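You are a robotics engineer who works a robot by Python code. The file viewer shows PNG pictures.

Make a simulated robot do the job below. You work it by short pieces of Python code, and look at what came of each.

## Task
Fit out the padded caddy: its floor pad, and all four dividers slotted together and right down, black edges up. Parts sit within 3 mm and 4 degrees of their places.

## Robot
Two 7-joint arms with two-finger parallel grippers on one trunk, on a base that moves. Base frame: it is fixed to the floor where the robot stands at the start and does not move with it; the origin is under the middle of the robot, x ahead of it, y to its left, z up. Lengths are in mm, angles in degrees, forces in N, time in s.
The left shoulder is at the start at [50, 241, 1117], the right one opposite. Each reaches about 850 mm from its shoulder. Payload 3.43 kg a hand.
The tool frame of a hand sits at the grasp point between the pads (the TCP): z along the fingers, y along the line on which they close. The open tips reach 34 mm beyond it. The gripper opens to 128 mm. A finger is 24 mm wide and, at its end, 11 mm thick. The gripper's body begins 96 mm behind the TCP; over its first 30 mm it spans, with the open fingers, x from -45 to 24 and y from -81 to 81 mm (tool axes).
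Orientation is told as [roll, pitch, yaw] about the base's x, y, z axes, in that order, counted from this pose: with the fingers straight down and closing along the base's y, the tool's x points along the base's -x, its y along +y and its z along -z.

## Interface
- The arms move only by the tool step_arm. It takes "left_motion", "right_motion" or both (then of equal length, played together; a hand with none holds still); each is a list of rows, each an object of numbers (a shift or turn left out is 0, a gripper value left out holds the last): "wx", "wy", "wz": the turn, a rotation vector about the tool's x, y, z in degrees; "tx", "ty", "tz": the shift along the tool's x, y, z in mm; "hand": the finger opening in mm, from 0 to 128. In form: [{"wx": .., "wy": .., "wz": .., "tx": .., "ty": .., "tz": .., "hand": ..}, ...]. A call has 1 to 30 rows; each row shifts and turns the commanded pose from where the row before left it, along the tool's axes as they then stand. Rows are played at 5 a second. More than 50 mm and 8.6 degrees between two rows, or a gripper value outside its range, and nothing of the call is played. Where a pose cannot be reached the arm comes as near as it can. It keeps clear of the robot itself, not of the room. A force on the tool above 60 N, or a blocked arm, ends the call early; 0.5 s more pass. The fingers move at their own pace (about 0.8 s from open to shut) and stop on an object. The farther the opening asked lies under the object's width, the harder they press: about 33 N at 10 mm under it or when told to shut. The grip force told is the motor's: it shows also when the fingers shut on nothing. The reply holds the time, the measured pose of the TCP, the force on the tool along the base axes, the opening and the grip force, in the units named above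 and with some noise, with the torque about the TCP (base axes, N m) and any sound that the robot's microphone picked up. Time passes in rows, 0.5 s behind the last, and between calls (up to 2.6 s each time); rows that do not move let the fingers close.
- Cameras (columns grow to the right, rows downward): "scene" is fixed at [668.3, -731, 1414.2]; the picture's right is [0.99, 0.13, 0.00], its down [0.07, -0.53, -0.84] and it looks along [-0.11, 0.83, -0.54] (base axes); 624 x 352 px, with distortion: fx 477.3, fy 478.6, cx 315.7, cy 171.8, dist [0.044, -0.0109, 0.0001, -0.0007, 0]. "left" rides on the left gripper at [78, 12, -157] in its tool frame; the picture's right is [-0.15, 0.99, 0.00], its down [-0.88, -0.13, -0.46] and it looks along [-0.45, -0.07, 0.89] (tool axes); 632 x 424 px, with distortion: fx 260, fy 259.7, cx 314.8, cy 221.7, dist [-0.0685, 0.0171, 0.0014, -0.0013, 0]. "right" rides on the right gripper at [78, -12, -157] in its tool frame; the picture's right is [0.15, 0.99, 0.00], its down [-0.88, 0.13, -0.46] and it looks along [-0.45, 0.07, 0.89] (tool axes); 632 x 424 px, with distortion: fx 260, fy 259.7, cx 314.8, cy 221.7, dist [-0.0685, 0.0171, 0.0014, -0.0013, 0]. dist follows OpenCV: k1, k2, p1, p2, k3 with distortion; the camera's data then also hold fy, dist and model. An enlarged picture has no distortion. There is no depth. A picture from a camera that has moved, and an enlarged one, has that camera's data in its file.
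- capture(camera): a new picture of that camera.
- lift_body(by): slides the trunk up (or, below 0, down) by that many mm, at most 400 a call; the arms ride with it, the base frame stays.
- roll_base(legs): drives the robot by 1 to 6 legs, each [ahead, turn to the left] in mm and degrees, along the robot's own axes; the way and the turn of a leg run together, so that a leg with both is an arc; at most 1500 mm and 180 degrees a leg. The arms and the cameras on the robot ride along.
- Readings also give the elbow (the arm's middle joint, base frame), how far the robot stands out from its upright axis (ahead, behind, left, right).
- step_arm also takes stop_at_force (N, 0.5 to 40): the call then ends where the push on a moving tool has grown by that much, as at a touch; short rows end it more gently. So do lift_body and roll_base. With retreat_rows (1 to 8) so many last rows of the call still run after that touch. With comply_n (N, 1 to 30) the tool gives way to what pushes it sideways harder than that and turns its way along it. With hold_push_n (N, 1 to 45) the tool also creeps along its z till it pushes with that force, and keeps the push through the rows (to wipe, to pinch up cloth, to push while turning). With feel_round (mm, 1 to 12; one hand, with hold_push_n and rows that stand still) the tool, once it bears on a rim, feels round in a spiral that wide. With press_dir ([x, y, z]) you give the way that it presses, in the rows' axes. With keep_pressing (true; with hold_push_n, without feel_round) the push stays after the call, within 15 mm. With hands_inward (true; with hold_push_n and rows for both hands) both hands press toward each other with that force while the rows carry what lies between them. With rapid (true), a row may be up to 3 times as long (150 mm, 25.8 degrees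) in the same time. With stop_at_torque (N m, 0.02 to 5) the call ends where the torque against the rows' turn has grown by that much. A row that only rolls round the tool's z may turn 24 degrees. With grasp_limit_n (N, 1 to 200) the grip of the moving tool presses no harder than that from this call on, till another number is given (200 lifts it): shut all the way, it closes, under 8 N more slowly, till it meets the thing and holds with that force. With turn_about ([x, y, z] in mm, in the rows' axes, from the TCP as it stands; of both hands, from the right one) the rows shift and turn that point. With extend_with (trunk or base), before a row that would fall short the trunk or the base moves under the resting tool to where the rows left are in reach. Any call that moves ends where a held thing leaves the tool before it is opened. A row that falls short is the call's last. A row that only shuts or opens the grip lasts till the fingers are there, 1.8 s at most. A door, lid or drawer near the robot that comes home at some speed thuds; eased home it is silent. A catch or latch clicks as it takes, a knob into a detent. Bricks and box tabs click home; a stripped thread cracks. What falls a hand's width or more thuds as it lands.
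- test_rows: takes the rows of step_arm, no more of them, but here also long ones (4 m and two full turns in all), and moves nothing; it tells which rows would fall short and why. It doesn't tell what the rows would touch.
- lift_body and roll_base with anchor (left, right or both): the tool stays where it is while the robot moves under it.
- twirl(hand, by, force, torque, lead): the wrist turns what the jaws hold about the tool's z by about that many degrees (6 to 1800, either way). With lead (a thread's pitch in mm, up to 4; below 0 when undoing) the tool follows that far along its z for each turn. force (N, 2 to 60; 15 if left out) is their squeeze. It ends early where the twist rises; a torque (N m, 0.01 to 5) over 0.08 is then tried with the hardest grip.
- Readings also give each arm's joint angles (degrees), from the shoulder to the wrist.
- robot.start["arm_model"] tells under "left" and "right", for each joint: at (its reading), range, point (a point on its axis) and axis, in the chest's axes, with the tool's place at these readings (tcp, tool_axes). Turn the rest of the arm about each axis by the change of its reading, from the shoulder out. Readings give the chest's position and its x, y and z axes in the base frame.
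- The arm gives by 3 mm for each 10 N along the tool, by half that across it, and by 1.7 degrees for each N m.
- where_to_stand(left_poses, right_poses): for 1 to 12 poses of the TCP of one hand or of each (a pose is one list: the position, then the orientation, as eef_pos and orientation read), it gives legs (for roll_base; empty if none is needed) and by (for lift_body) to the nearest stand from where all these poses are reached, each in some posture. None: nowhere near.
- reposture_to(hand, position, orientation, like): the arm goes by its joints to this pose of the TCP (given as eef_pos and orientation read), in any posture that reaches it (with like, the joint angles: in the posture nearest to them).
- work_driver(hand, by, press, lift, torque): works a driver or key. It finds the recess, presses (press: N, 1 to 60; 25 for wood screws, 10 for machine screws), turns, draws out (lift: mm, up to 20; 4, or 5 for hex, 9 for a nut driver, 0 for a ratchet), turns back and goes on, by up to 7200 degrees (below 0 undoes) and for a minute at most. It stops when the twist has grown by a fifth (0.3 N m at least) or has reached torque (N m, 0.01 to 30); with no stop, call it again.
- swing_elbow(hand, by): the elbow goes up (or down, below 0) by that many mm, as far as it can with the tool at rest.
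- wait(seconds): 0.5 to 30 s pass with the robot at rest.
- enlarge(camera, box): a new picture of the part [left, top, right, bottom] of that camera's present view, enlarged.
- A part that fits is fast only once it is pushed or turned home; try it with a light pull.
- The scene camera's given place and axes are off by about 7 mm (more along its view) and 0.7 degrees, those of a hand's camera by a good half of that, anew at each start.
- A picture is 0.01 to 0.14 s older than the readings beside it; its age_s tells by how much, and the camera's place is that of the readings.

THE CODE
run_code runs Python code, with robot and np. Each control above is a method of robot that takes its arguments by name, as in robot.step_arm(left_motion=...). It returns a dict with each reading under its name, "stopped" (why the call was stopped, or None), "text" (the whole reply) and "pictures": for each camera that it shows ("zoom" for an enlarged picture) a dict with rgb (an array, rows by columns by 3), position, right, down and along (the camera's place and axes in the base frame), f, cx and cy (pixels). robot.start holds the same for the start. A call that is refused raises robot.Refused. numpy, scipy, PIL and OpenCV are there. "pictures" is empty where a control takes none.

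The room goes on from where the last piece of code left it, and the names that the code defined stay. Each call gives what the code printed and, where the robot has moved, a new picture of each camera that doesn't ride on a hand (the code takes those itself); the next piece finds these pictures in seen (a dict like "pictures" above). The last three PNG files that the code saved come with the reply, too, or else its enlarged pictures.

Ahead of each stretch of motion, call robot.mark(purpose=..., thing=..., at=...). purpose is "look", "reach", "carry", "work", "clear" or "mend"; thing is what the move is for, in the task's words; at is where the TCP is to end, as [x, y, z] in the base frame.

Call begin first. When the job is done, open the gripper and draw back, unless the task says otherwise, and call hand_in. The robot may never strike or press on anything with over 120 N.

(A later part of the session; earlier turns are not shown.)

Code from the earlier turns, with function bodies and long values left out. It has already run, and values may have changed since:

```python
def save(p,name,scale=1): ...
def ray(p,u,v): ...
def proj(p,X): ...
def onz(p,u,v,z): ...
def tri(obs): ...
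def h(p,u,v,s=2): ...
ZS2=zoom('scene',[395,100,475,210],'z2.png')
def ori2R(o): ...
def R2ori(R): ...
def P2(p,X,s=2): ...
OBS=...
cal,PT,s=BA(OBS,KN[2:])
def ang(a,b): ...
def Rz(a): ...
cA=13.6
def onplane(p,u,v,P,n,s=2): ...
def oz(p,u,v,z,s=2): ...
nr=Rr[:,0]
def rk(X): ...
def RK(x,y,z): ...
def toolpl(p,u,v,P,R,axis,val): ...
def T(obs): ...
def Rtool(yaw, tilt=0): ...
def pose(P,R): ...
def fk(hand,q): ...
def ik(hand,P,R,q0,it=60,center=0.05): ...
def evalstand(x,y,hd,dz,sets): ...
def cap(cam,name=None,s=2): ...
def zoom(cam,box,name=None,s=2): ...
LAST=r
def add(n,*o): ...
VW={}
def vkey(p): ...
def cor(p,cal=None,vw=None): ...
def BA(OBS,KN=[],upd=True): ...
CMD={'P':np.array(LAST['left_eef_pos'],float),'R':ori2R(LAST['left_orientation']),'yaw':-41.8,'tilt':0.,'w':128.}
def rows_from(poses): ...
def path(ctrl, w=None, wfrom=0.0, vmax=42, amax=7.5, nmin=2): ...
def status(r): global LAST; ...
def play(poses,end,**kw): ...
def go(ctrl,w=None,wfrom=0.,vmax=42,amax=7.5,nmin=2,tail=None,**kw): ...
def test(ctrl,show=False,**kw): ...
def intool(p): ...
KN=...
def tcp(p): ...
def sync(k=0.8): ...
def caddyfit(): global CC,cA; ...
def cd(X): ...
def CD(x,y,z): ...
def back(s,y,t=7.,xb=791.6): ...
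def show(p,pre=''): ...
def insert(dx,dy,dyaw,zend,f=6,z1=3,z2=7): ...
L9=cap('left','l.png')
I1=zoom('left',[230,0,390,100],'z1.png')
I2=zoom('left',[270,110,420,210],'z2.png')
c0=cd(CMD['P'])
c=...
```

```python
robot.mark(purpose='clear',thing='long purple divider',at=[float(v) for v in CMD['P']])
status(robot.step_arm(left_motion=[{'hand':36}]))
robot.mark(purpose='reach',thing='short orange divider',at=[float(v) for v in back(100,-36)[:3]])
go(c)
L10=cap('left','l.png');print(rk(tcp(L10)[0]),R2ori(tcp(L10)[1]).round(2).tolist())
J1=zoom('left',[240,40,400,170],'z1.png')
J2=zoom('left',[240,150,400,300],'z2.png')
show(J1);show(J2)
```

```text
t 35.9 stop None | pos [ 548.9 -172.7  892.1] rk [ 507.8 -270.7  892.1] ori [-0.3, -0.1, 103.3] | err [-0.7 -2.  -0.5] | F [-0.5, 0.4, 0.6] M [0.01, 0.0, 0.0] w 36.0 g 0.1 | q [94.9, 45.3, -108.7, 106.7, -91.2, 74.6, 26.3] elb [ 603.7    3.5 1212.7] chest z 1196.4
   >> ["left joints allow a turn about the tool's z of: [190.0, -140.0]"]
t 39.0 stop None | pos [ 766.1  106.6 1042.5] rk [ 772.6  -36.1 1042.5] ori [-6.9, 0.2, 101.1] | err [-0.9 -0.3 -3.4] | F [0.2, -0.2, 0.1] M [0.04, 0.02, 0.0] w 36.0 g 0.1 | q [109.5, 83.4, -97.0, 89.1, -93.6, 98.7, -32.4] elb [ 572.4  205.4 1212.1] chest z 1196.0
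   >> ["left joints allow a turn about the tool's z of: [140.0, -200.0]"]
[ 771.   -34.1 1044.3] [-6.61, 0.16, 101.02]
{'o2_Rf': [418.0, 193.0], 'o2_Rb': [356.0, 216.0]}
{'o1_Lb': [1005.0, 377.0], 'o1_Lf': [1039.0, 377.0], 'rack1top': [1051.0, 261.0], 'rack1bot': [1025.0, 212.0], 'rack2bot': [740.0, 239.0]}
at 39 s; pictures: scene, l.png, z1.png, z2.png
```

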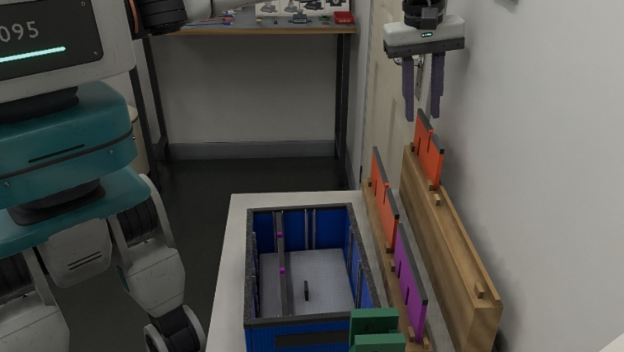

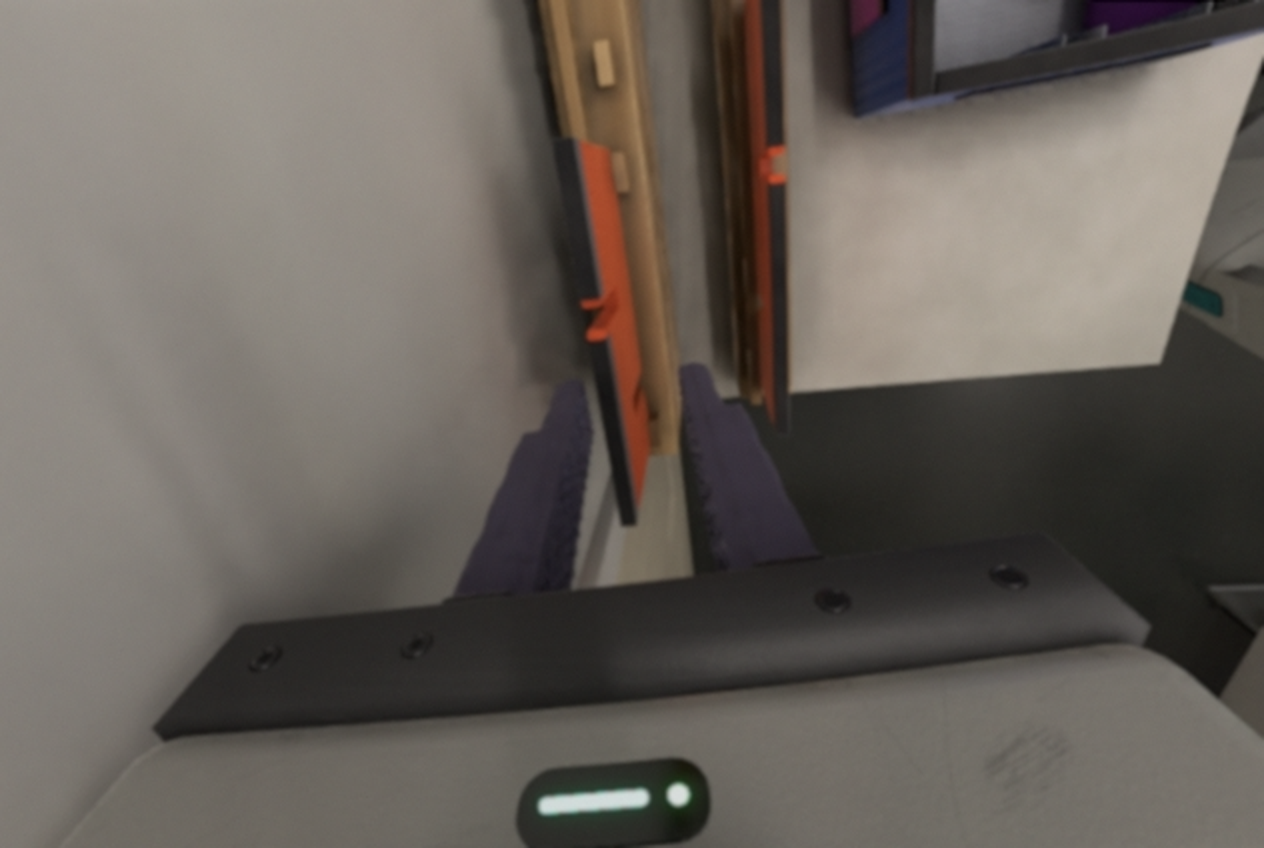

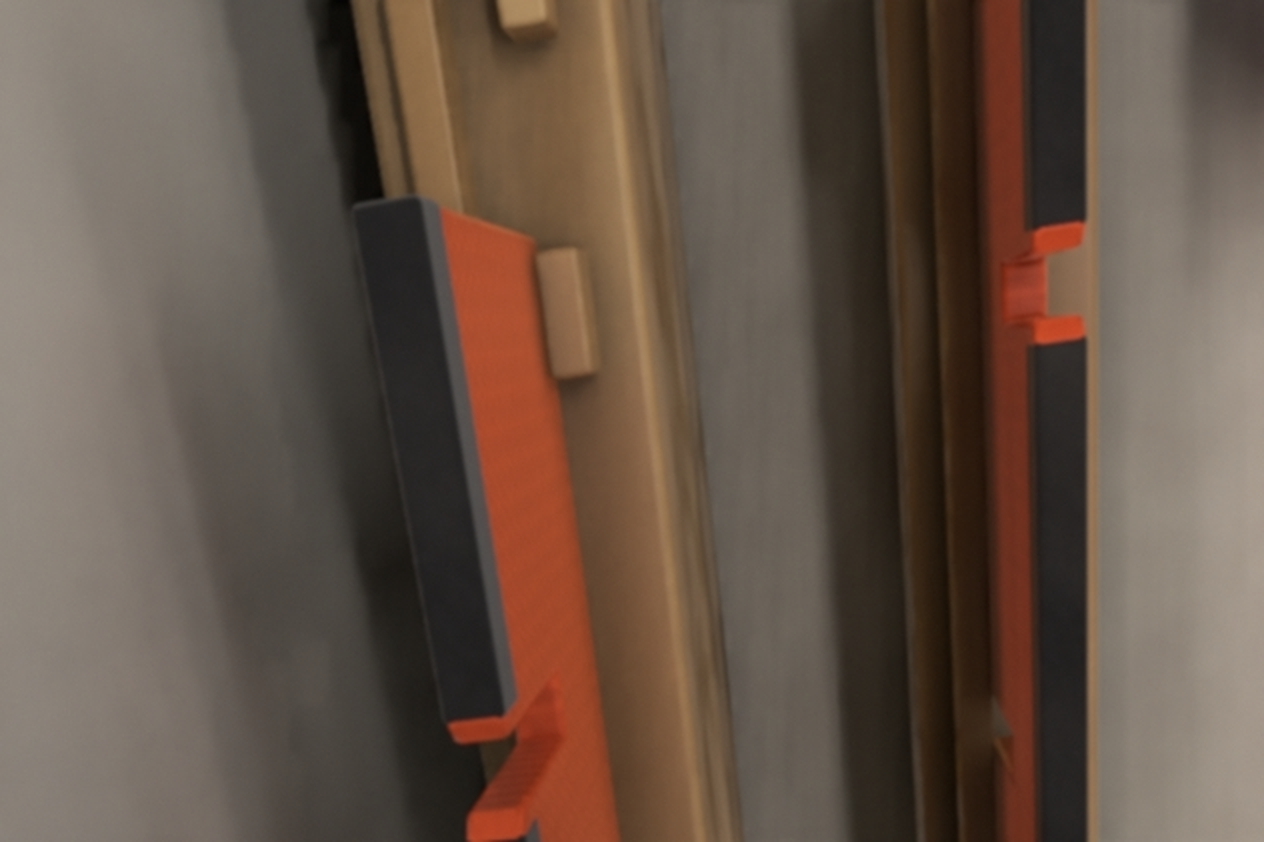

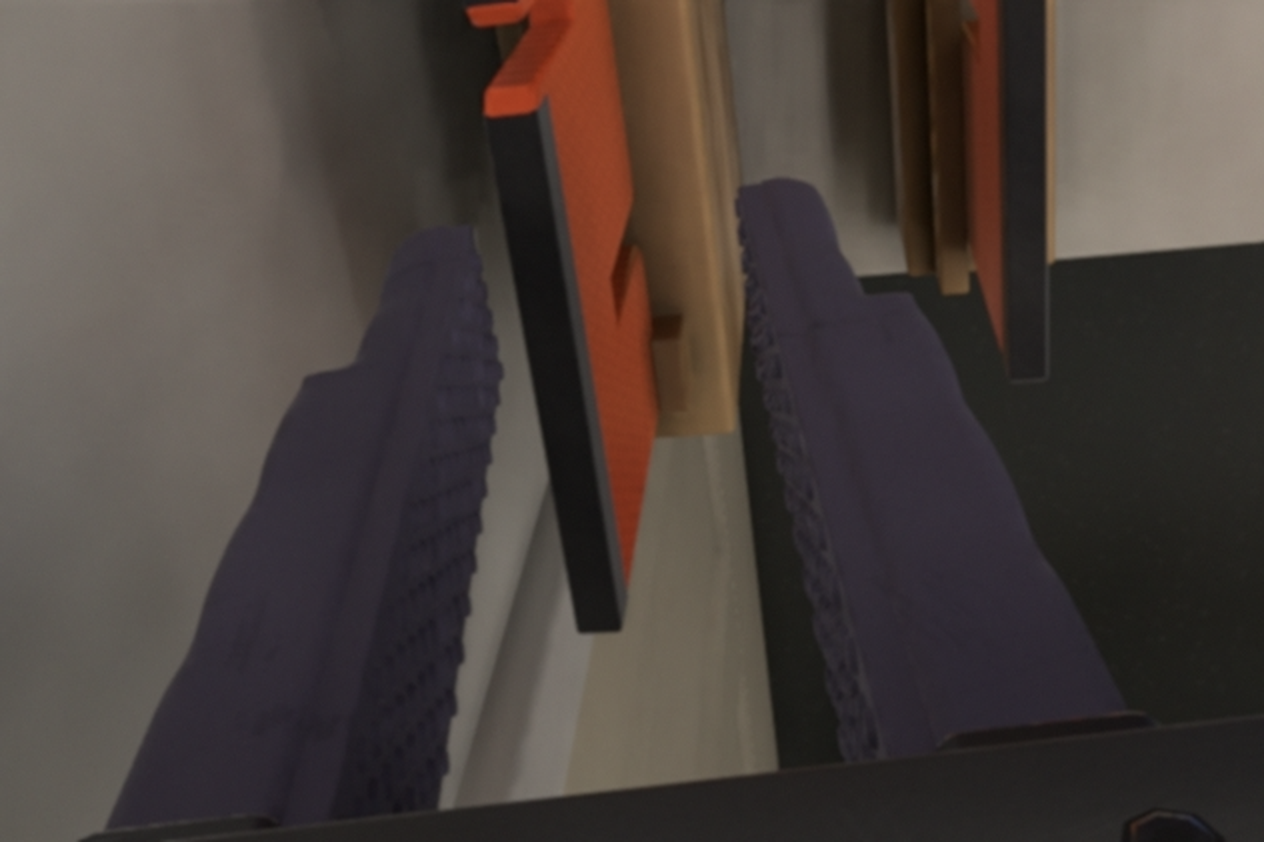

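```python
for n,p,u,v in [('o2_Rf',J1,419,195),('o2_Rb',J1,353,204),('o1_Lb',J2,1011,382),('o1_Lf',J2,1047,380),('o2_Lb',J2,578,632),('o2_Lf',J2,621,631),('o2_Lf',ZS2,514,54),('o2_Lb',ZS2,537,52)]: add(n,h(p,u,v))
BA(OBS,KN);caddyfit()
for k in PT:
    if k[0] in 'o' and '_' in k: print(k,rk(PT[k]),T(OBS[k])[1])
print('view corr',VW[vkey(J1)].round(2).tolist())
print('o2 top',[rk(oz(p,u,v,994.3)) for p,u,v in [(J1,386,199),(J1,475,717),(J2,512,115),(J2,600,631)]])
print('o2 down slot',[rk(onplane(ZS2,u,v,PT['o2_Lf'],nr)) for u,v in [(528,233),(533,246)]])
print('o1 top',[rk(oz(p,u,v,908.6)) for p,u,v in [(J1,1058,224),(J1,1059,342),(J2,1029,381)]])
```

```text
{'left': [-1.96, 0.7, 0.77, 0.23, 0.06, -0.04], 'right': [-0.68, -6.66, -1.12, -0.04, -0.05, -0.04], 'scene': [7.13, 8.01, 10.65, 0.36, 0.15, -0.25]} rms 0.64 sd left [0.35, 0.39, 0.46, 0.1, 0.08, 0.07]
angle 13.48 centre [ 587.2 -162.6    0. ] w..f 164.3444703918379 s..n 231.63294545474827
long ch [np.float64(-39.74349679341094), np.float64(18.24245989482688)] short ch [np.float64(-30.241851743460074), np.float64(55.06761732014567)]
o1_Lb [707.8  37.5 909.3] [0.3, 0.7, 0.6]
o1_Lf [700.3  37.9 909.2] [0.5, 0.6, 0.6]
o1_Rb [ 708.9 -198.8  908.7] [0.4, 0.4, 0.2, 0.2, 0.3, 0.2]
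o1_Rf [ 701.6 -198.8  908.7] [0.4, 0.1, 0.7, 0.7, 0.3]
o2_Rf [ 785.6 -130.2  994.4] [0.2, 0.1, 0.1]
o2_Rb [ 793.  -130.3  995.2] [0.5, 0.2, 0.4]
o2_Lb [793.2  37.7 994.2] [0.1, 0.1]
o2_Lf [785.7  38.5 993.3] [0.3, 0.3]
view corr [-0.03, -0.05, 0.13, 0.01, -0.03, 0.01]
o2 top [array([ 789.4, -130.4,  994.3]), array([789.3, -72.5, 994.3]), array([789.2, -56. , 994.3]), array([789.1,  37.6, 994.3])]
o2 down slot [array([785.7,  -3.9, 951.6]), array([785.7, -10.8, 950.7])]
o1 top [array([ 704.6, -119.8,  908.6]), array([ 704.5, -103.4,  908.6]), array([703.8,  38. , 908.6])]
at 39 s; pictures: none, as the robot has not moved
```

```python
sync(0.6)
r=go([back(100,-35.5,xb=790.2)],vmax=6,stop_at_force=5)
if r['stopped'] is None:
    status(robot.step_arm(left_motion=[{'hand':0}]))
L11=cap('left','l.png');print(rk(tcp(L11)[0]),R2ori(tcp(L11)[1]).round(2).tolist())
C11=zoom('scene',[380,30,500,210],'z2.png')
y=180+cA
c=[back(125,-35.5,xb=790.2),back(155,-35.5,xb=790.2),list(RK(700,-75,1058))+[112,3],list(RK(600,-150,1058))+[155,0],list(CD(-10.8,55.1,1040))+[y,0],list(CD(-10.8,55.1,998))+[y,0]]
test(c)
poses,end=path(c,vmax=36)
for P,R,w in poses: print(rk(P+R@[94,0,99]),rk(P+R@[-73,0,99]),'body x max %.0f'%max(rk(P+R@[a,b,-96])[0] for a in (-45,24) for b in (-65,65)),'cam %.0f'%rk(P+R@[105,12,-165])[0])
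```

```text
settled [ 764.1  108.3 1044.3] [-6.61, 0.16, 101.02] vs cmd [-2.9  1.3 -1.6]
t 41.4 stop None | pos [ 771.7  108.8 1002.8] rk [ 778.5  -35.  1002.8] ori [-7.5, 0.2, 100.5] | err [0.4 0.6 1.5] | F [0.0, -0.8, 0.6] M [0.0, -0.01, 0.01] w 36.0 g 0.1 | q [104.8, 84.3, -99.0, 89.7, -94.8, 91.5, -32.7] elb [ 571.7  205.6 1203.9] chest z 1196.0
   >> ["left joints allow a turn about the tool's z of: [140.0, -200.0]"]
t 42.1 stop None | pos [ 772.   108.9 1002.8] rk [ 778.9  -35.  1002.8] ori [-7.4, 0.2, 100.5] | err [0.7 0.7 1.5] | F [0.8, 0.3, 0.6] M [-0.04, 0.04, -0.02] w 6.8 g 33.4 | q [104.8, 84.2, -99.0, 89.6, -94.7, 91.5, -32.7] elb [ 571.7  205.6 1203.9] chest z 1196.0
   >> ["left joints allow a turn about the tool's z of: [140.0, -200.0]"]
[ 778.8  -34.5 1001.6] [-7.26, 0.34, 100.53]
16 every row is in reach
[ 788.5 -129.5  916.1] [788.4  37.5 916.1] body x max 829 cam 744
[ 785.3 -129.5  942.4] [785.2  37.5 942.3] body x max 826 cam 741
[ 764.2 -142.1  958.1] [753.4  24.6 957. ] body x max 805 cam 727
[ 740.5 -158.1  959.7] [714.    6.8 957.8] body x max 779 cam 712
[ 725.1 -171.5  960.3] [678.4 -11.2 957.8] body x max 758 cam 703
[ 714.7 -181.6  960.5] [648.5 -28.3 957.9] body x max 739 cam 698
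[ 706.2 -189.3  960.4] [621.5 -45.4 958. ] body x max 721 cam 694
[ 698.6 -195.2  960.1] [596.6 -63.  958. ] body x max 703 cam 690
[ 690.8 -199.8  959.2] [573.2 -81.3 957.6] body x max 685 cam 686
[ 682.9 -203.3  957.7] [ 551.4 -100.3  956.7] body x max 666 cam 682
[ 674.7 -205.7  955.7] [ 531.4 -120.   955.2] body x max 647 cam 677
[ 666.2 -207.3  953.2] [ 513.3 -140.1  953. ] body x max 628 cam 671
[ 657.3 -208.1  950.1] [ 497.3 -160.5  950.1] body x max 609 cam 664
[ 647.7 -208.5  945.1] [ 482.9 -181.2  945.1] body x max 589 cam 657
[ 636.5 -208.6  933.6] [ 469.7 -202.   933.6] body x max 569 cam 647
[ 628.6 -208.7  912.1] [ 461.7 -215.5  912.1] body x max 561 cam 640
[ 627.6 -208.7  899. ] [ 460.8 -217.   899. ] body x max 561 cam 639
at 42 s; pictures: scene, l.png, z2.png
```

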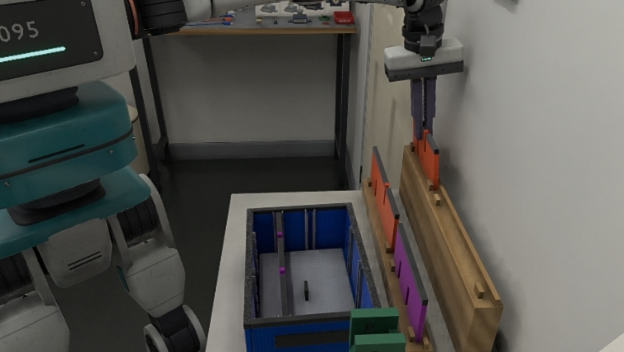

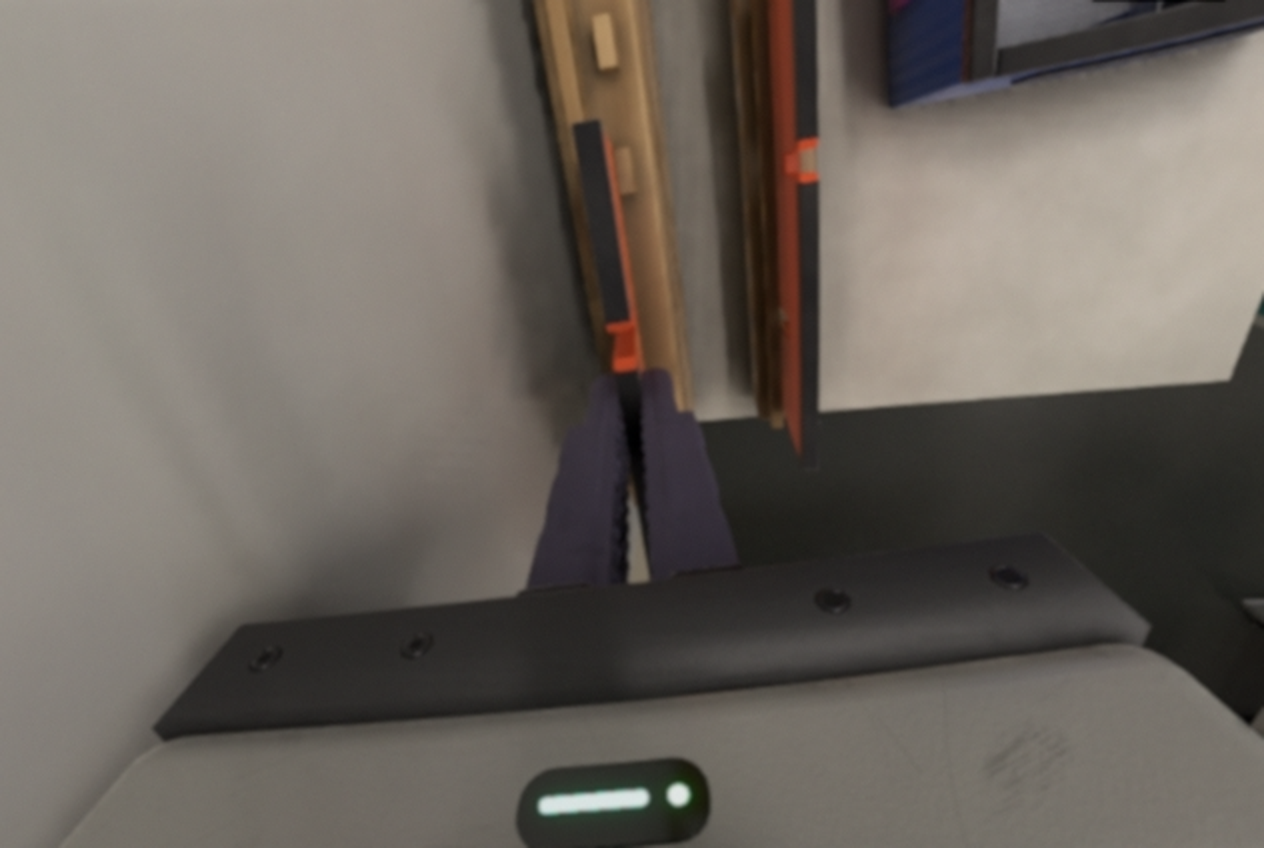

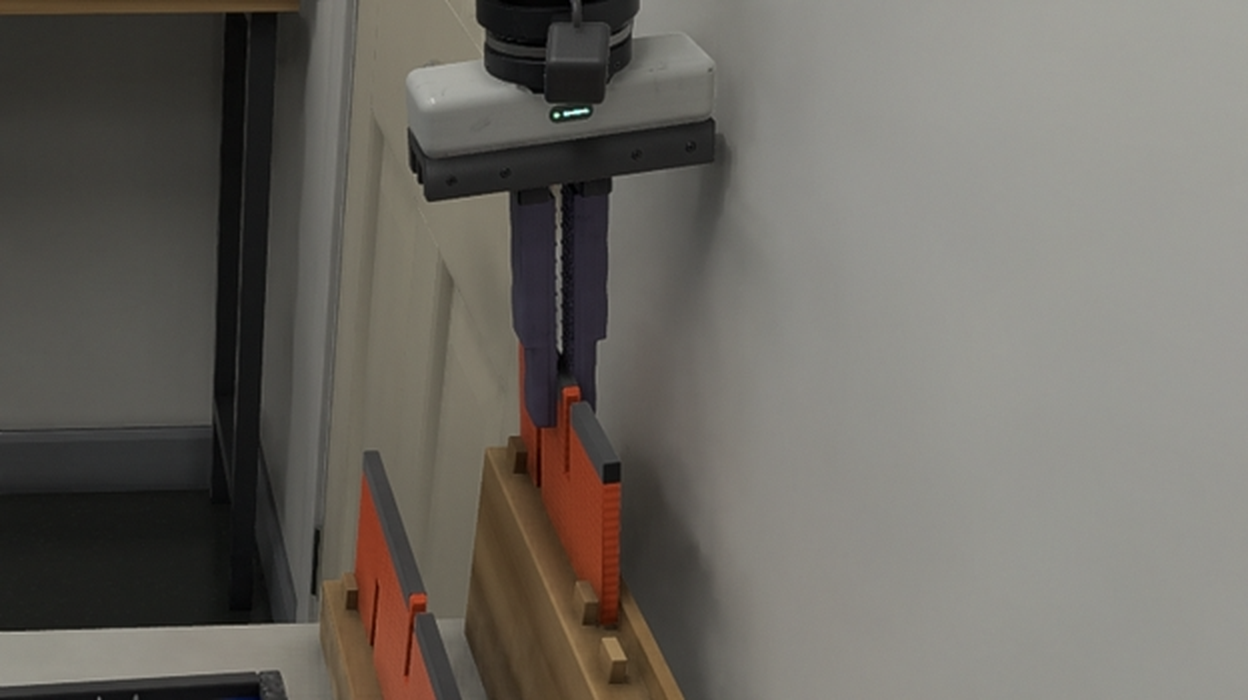

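```python
sync(0.4)
c=[back(125,-35.5,xb=790.2),back(155,-35.5,xb=790.2),list(RK(700,-75,1058))+[112,3],list(RK(600,-150,1058))+[155,0],list(CD(-11.3,55.1,1040))+[y,0],list(CD(-11.3,55.1,997))+[y,0]]
robot.mark(purpose='carry',thing='short orange divider',at=[float(v) for v in CD(-11.3,55.1,892)])
go(c,vmax=36)
L12=cap('left','l.png');print(cd(tcp(L12)[0]),cd(LAST['left_eef_pos']),R2ori(tcp(L12)[1]).round(2).tolist())
K1=zoom('left',[230,35,390,135],'z1.png')
C12=zoom('scene',[235,150,385,250],'z2.png')
```

```text
settled [ 771.8  109.4 1001.6] [-7.26, 0.34, 100.53] vs cmd [0.6 1.2 0.4]
t 46.0 stop None | pos [ 562.8 -113.1  997.7] rk [ 532.4 -214.7  997.7] ori [0.2, -0.1, -166.7] | err [-0.6 -1.4  0.7] | F [0.3, -1.1, -0.7] M [0.0, 0.03, 0.0] w 6.8 g 32.6 | q [103.2, 58.7, -98.6, 114.7, -82.6, 89.5, 110.6] elb [ 607.8   76.8 1232. ] chest z 1195.7
   >> ["left joints allow a turn about the tool's z of: [280.0, -60.0]"]
[-13.2  54.8 997.9] [-12.2  53.9 997.7] [0.18, -0.1, -166.76]
at 46 s; pictures: scene, l.png, z1.png, z2.png
```

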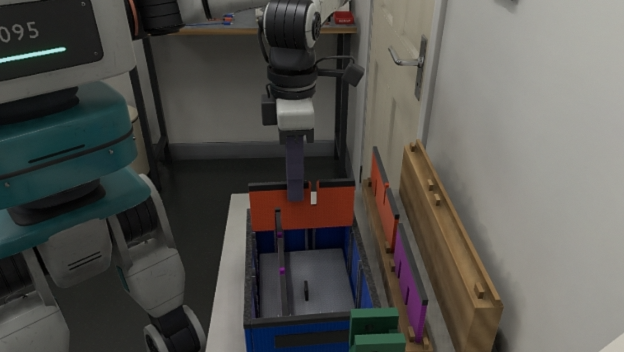

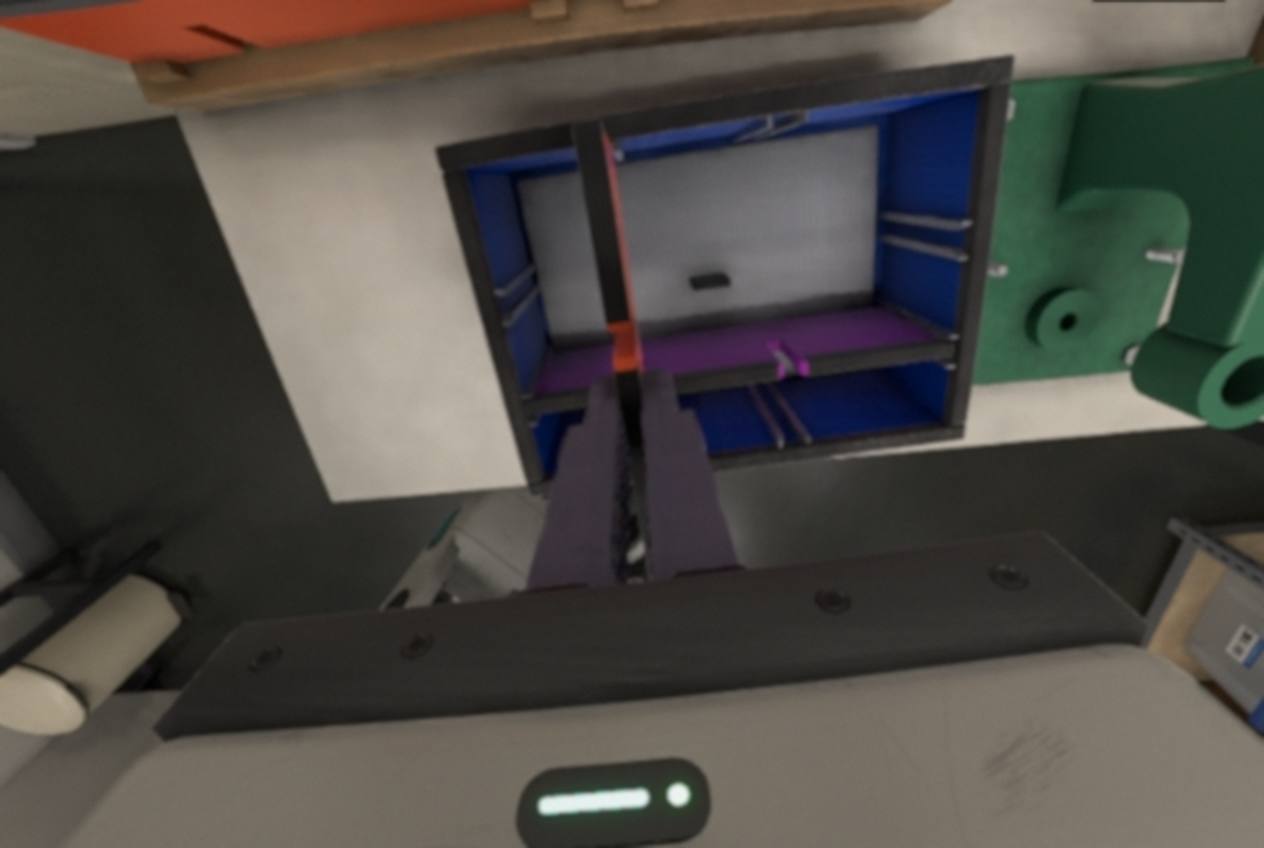

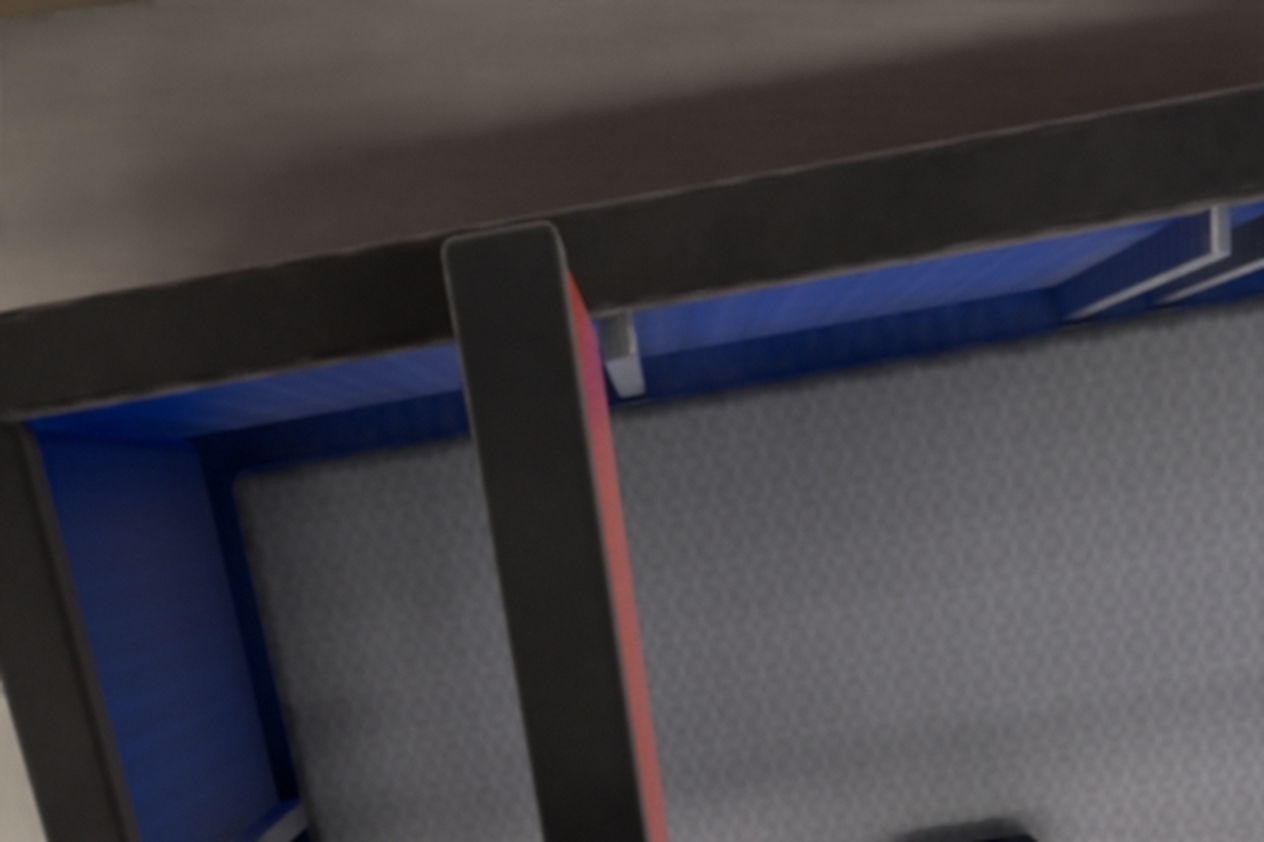

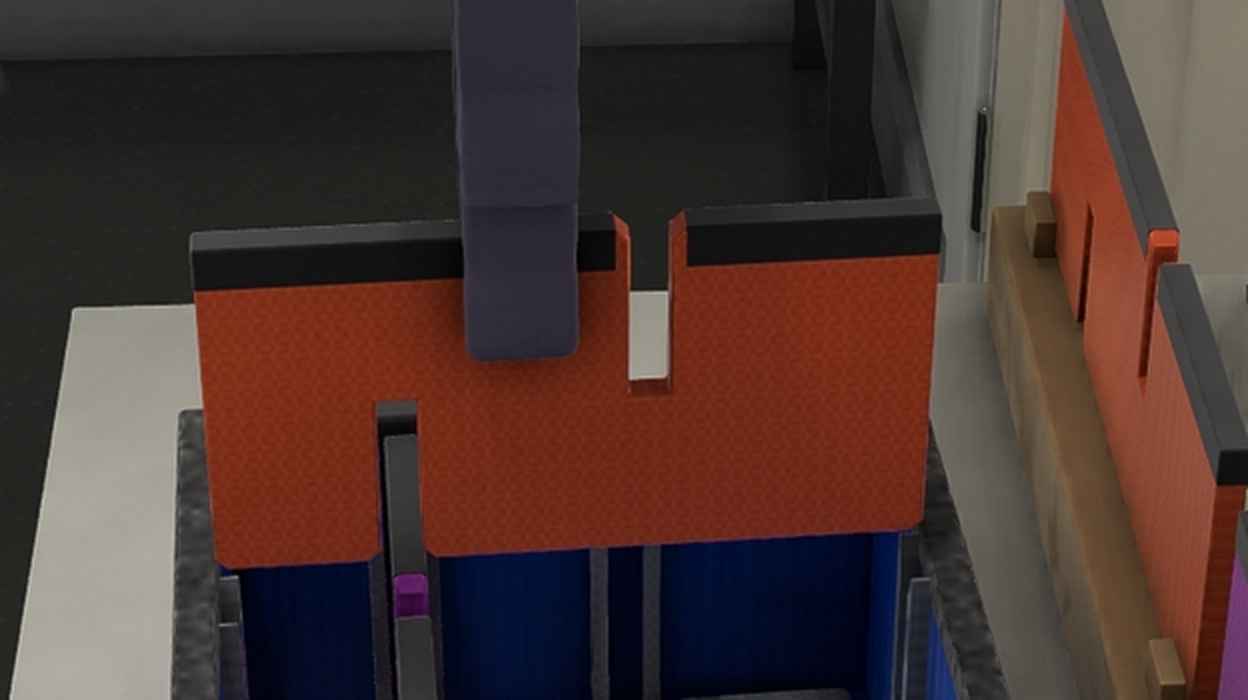

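```python
ay=Rz(cA)[:,1];ax=Rz(cA)[:,0]
print('rails',[cd(oz(K1,u,v,887)) for u,v in [(631,311),(637,356),(1225,207),(1227,254)]])
print('end',[cd(oz(K1,u,v,990)) for u,v in [(443,240),(554,220),(544,840),(644,840)]])
for o in ([h(K1,443,240),h(C12,935,197)],[h(K1,554,220),h(C12,941,212)]):
    g=T(o); print(cd(g[0]),g[1])
print('scene',[cd(onplane(C12,u,v,CD(0,51.2,0),ay)) for u,v in [(195,293),(217,555),(937,256),(922,518),(379,545),(426,543),(300,566),(800,537)]])
print('scene rails',[cd(oz(C12,u,v,887)) for u,v in [(219,624),(241,624),(913,578),(931,577)]],'purple',[cd(oz(C12,u,v,885.3)) for u,v in [(395,619),(430,617),(393,575),(426,574)]])
```

```text
rails [array([ 83.3,  46.1, 887. ]), array([ 78.7,  46.1, 887. ]), array([ 83.2, -22.7, 887. ]), array([ 78.6, -22.8, 887. ])]
end [array([ 82.2,  58.1, 990. ]), array([ 82.3,  50.2, 990. ]), array([ 41.1,  58.3, 990. ]), array([ 39.9,  50.4, 990. ])]
[ 82.8  58.2 988.6] [0.4, 0.4]
[ 82.7  50.1 989.8] [0.4, 0.4]
scene [array([-83.5,  51.2, 978.2]), array([-83.5,  51.2, 904. ]), array([ 83. ,  51.2, 977.2]), array([ 83.1,  51.2, 902. ]), array([-45.8,  51.2, 904. ]), array([-34.8,  51.2, 903.7]), array([-64.5,  51.2, 899.2]), array([ 53.8,  51.2, 898.5])]
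scene rails [array([-84.1,  46.6, 887. ]), array([-79. ,  46.1, 887. ]), array([ 80.9,  47.3, 887. ]), array([ 85.3,  47.3, 887. ])] purple [array([-43. ,  46.4, 885.3]), array([-34.7,  46.3, 885.3]), array([-42.8,  62.7, 885.3]), array([-34.9,  62.3, 885.3])]
at 46 s; pictures: none, as the robot has not moved
```

```python
r=insert(0.4,0.3,0.1,887)
L13=cap('left','l.png');print(cd(tcp(L13)[0]),cd(LAST['left_eef_pos']),R2ori(tcp(L13)[1]).round(2).tolist())
C13=zoom('scene',[225,180,400,345],'z2.png')
```

```text
t 51.4 stop stopped in row 25 (left hand): the force on the tool changed by as much as was asked; the commanded pose now lies on the row's line, as far along as the tool got | pos [ 566.4 -111.5  892.8] rk [ 536.2 -213.8  892.8] ori [0.1, 0.2, -166.4] | err [0. 0. 0.] | F [0.1, 0.0, 1.9] M [0.0, 0.04, -0.01] w 6.8 g 33.4 | q [91.9, 57.7, -105.2, 113.8, -94.8, 77.2, 111.9] elb [ 609.9   71.1 1196.9] chest z 1197.4
   >> ["left joints allow a turn about the tool's z of: [280.0, -60.0]", "stopped in row 25 (left hand): the force on the tool changed by as much as was asked; the commanded pose now lies on the row's line, as far along as the tool got"]
[-10.5  54.2 893.7] [ -8.3  54.6 892.8] [0.28, 0.25, -166.49]
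at 51 s; pictures: scene, l.png, z2.png
```

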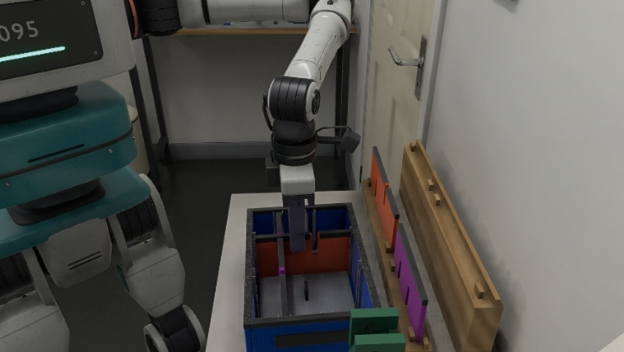

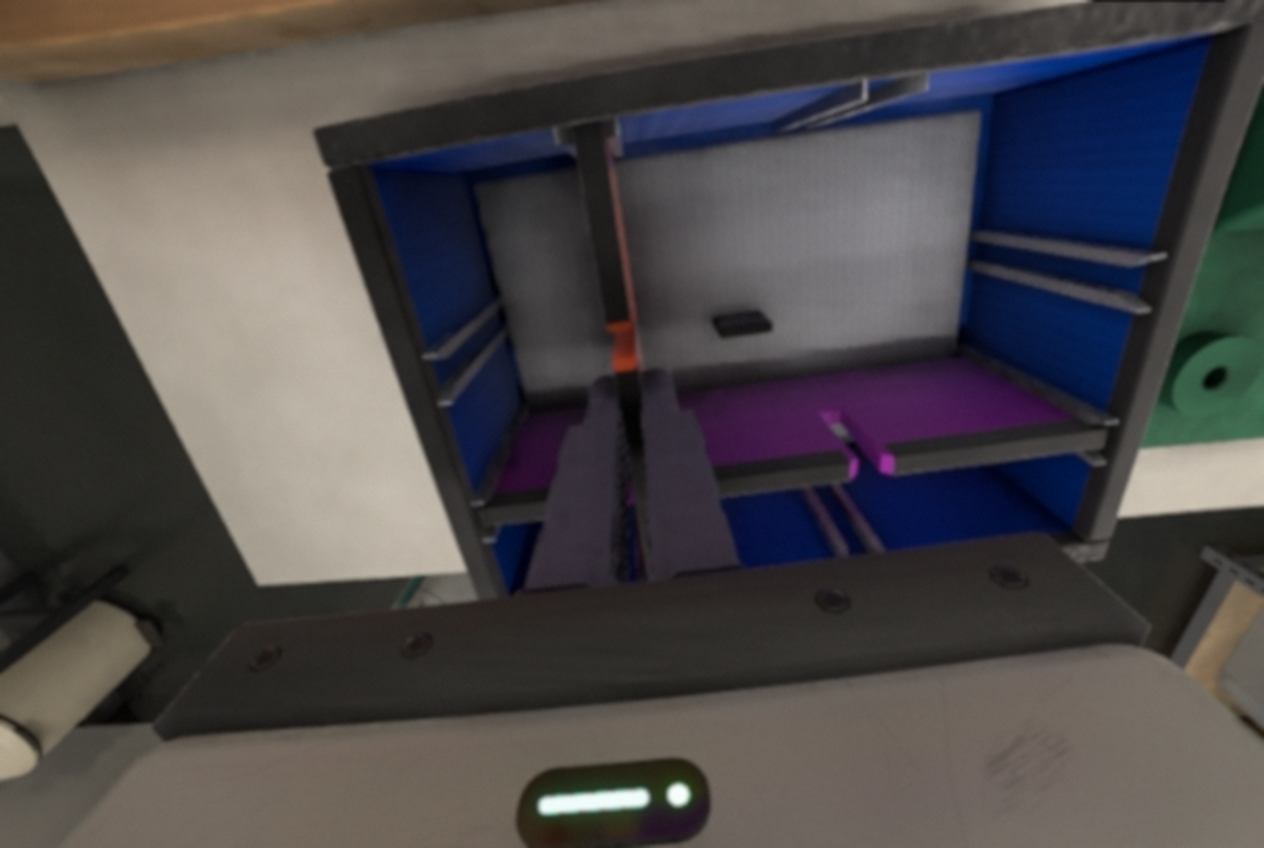

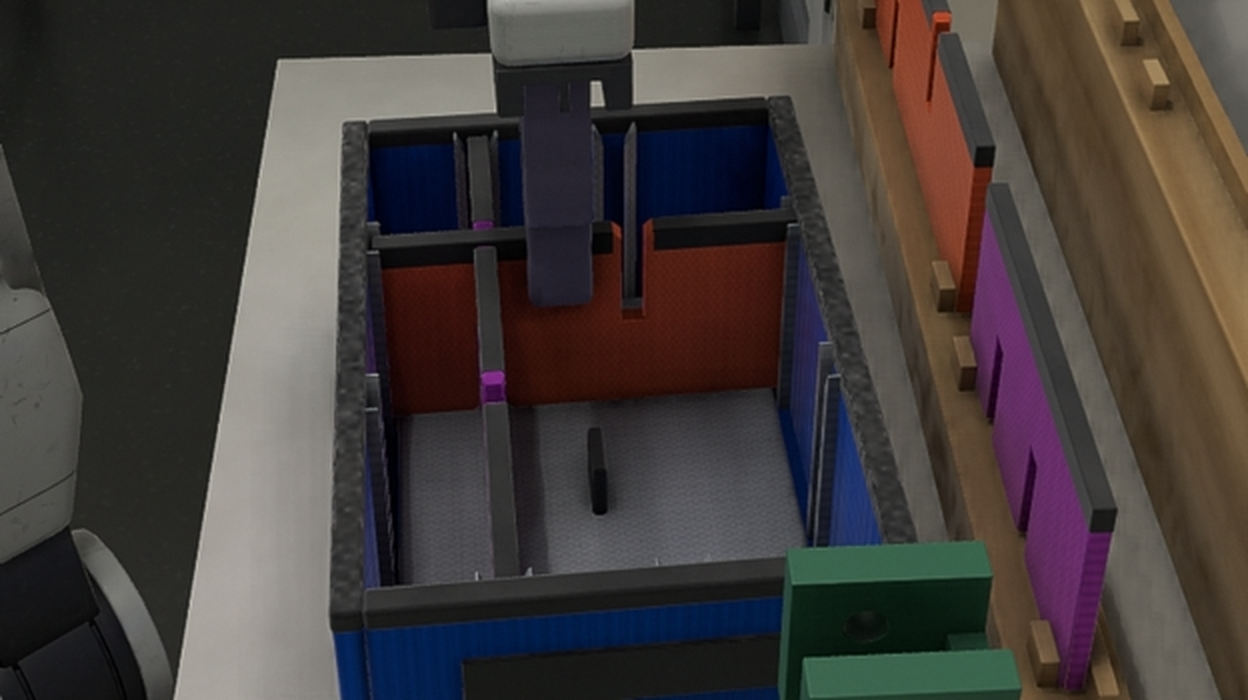

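```python
sync(0.6)
c0=cd(CMD['P'])
c=[list(CD(c0[0],c0[1],925))+[193.5,0],list(CD(c0[0],c0[1],975))+[193.5,0],list(RK(620,-150,990))+[145,0],list(RK(704.6,-80.5,985))+[100.9,0],list(RK(704.6,-80.5,960))+[100.9,0]]
test(c,True)
robot.mark(purpose='clear',thing='short orange divider',at=[float(v) for v in CMD['P']])
status(robot.step_arm(left_motion=[{'hand':30}]))
robot.mark(purpose='reach',thing='long orange divider',at=[float(v) for v in RK(704.6,-80.5,916.5)])
go(c)
L14=cap('left','l.png');print(rk(tcp(L14)[0]),R2ori(tcp(L14)[1]).round(2).tolist())
M1=zoom('left',[230,10,400,180],'z1.png')
M2=zoom('left',[240,150,400,300],'z2.png')
show(M1);show(M2)
```

```text
settled [ 564.4 -112.4  893.7] [0.28, 0.25, -166.49] vs cmd [-2.  -0.9  0.9]
   [ 535.  -214.1  909. ] [   0.     0.  -166.5] None
   [ 535.  -214.1  940.4] [   0.     0.  -166.5] None
   [ 543.4 -207.7  968.8] [   0.     0.  -171.3] None
   [ 556.2 -198.1  976.6] [   0.     0.  -178.6] None
   [ 569.  -188.4  980.7] [  0.    0.  174.1] None
   [ 581.8 -178.8  983.2] [  0.    0.  166.8] None
   [ 594.7 -169.   985.1] [  0.    0.  159.5] None
   [ 607.8 -158.8  986.6] [  0.    0.  152.2] None
   [ 621.1 -148.4  987.6] [  0.    0.  144.9] None
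   [ 634.5 -137.8  988.1] [  0.    0.  137.7] None
   [ 648.2 -126.8  988.1] [  0.    0.  130.4] None
   [ 662.1 -115.5  987.5] [  0.    0.  123.1] None
   [ 676.  -104.   985.9] [  0.    0.  115.8] None
   [690.  -92.5 981.6] [  0.    0.  108.5] None
   [700.8 -83.6 973. ] [  0.    0.  102.9] None
   [704.6 -80.5 960. ] [  0.    0.  100.9] None
16 every row is in reach
t 52.1 stop None | pos [ 566.4 -111.5  892.8] rk [ 536.2 -213.8  892.8] ori [0.1, 0.2, -166.4] | err [ 1.2  0.5 -0.5] | F [0.7, 0.4, 0.5] M [0.0, -0.01, 0.02] w 29.8 g 0.1 | q [91.9, 57.7, -105.2, 113.8, -94.8, 77.2, 111.9] elb [ 609.9   71.1 1196.9] chest z 1197.4
   >> ["left joints allow a turn about the tool's z of: [280.0, -60.0]"]
t 55.8 stop None | pos [706.5  50.7 960.8] rk [703.8 -80.1 960.8] ori [0.2, -0.3, 100.8] | err [-0.9  0.2  0.8] | F [0.1, 0.6, 0.4] M [-0.04, 0.01, -0.03] w 29.8 g 0.0 | q [98.2, 81.2, -99.2, 98.3, -88.9, 89.1, -20.3] elb [ 579.5  193.3 1201.9] chest z 1197.5
   >> ["left joints allow a turn about the tool's z of: [150.0, -190.0]"]
[704.2 -80.8 961.2] [0.33, -0.25, 100.81]
{'f4': [1022.0, 43.0], 'o1_Rb': [487.0, 115.0], 'o1_Rf': [538.0, 106.0]}
{'o1_Lb': [678.0, 819.0], 'o1_Lf': [718.0, 816.0], 'rack1top': [756.0, 582.0], 'rack1bot': [736.0, 502.0], 'rack2bot': [430.0, 541.0]}
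at 56 s; pictures: scene, l.png, z1.png, z2.png
```

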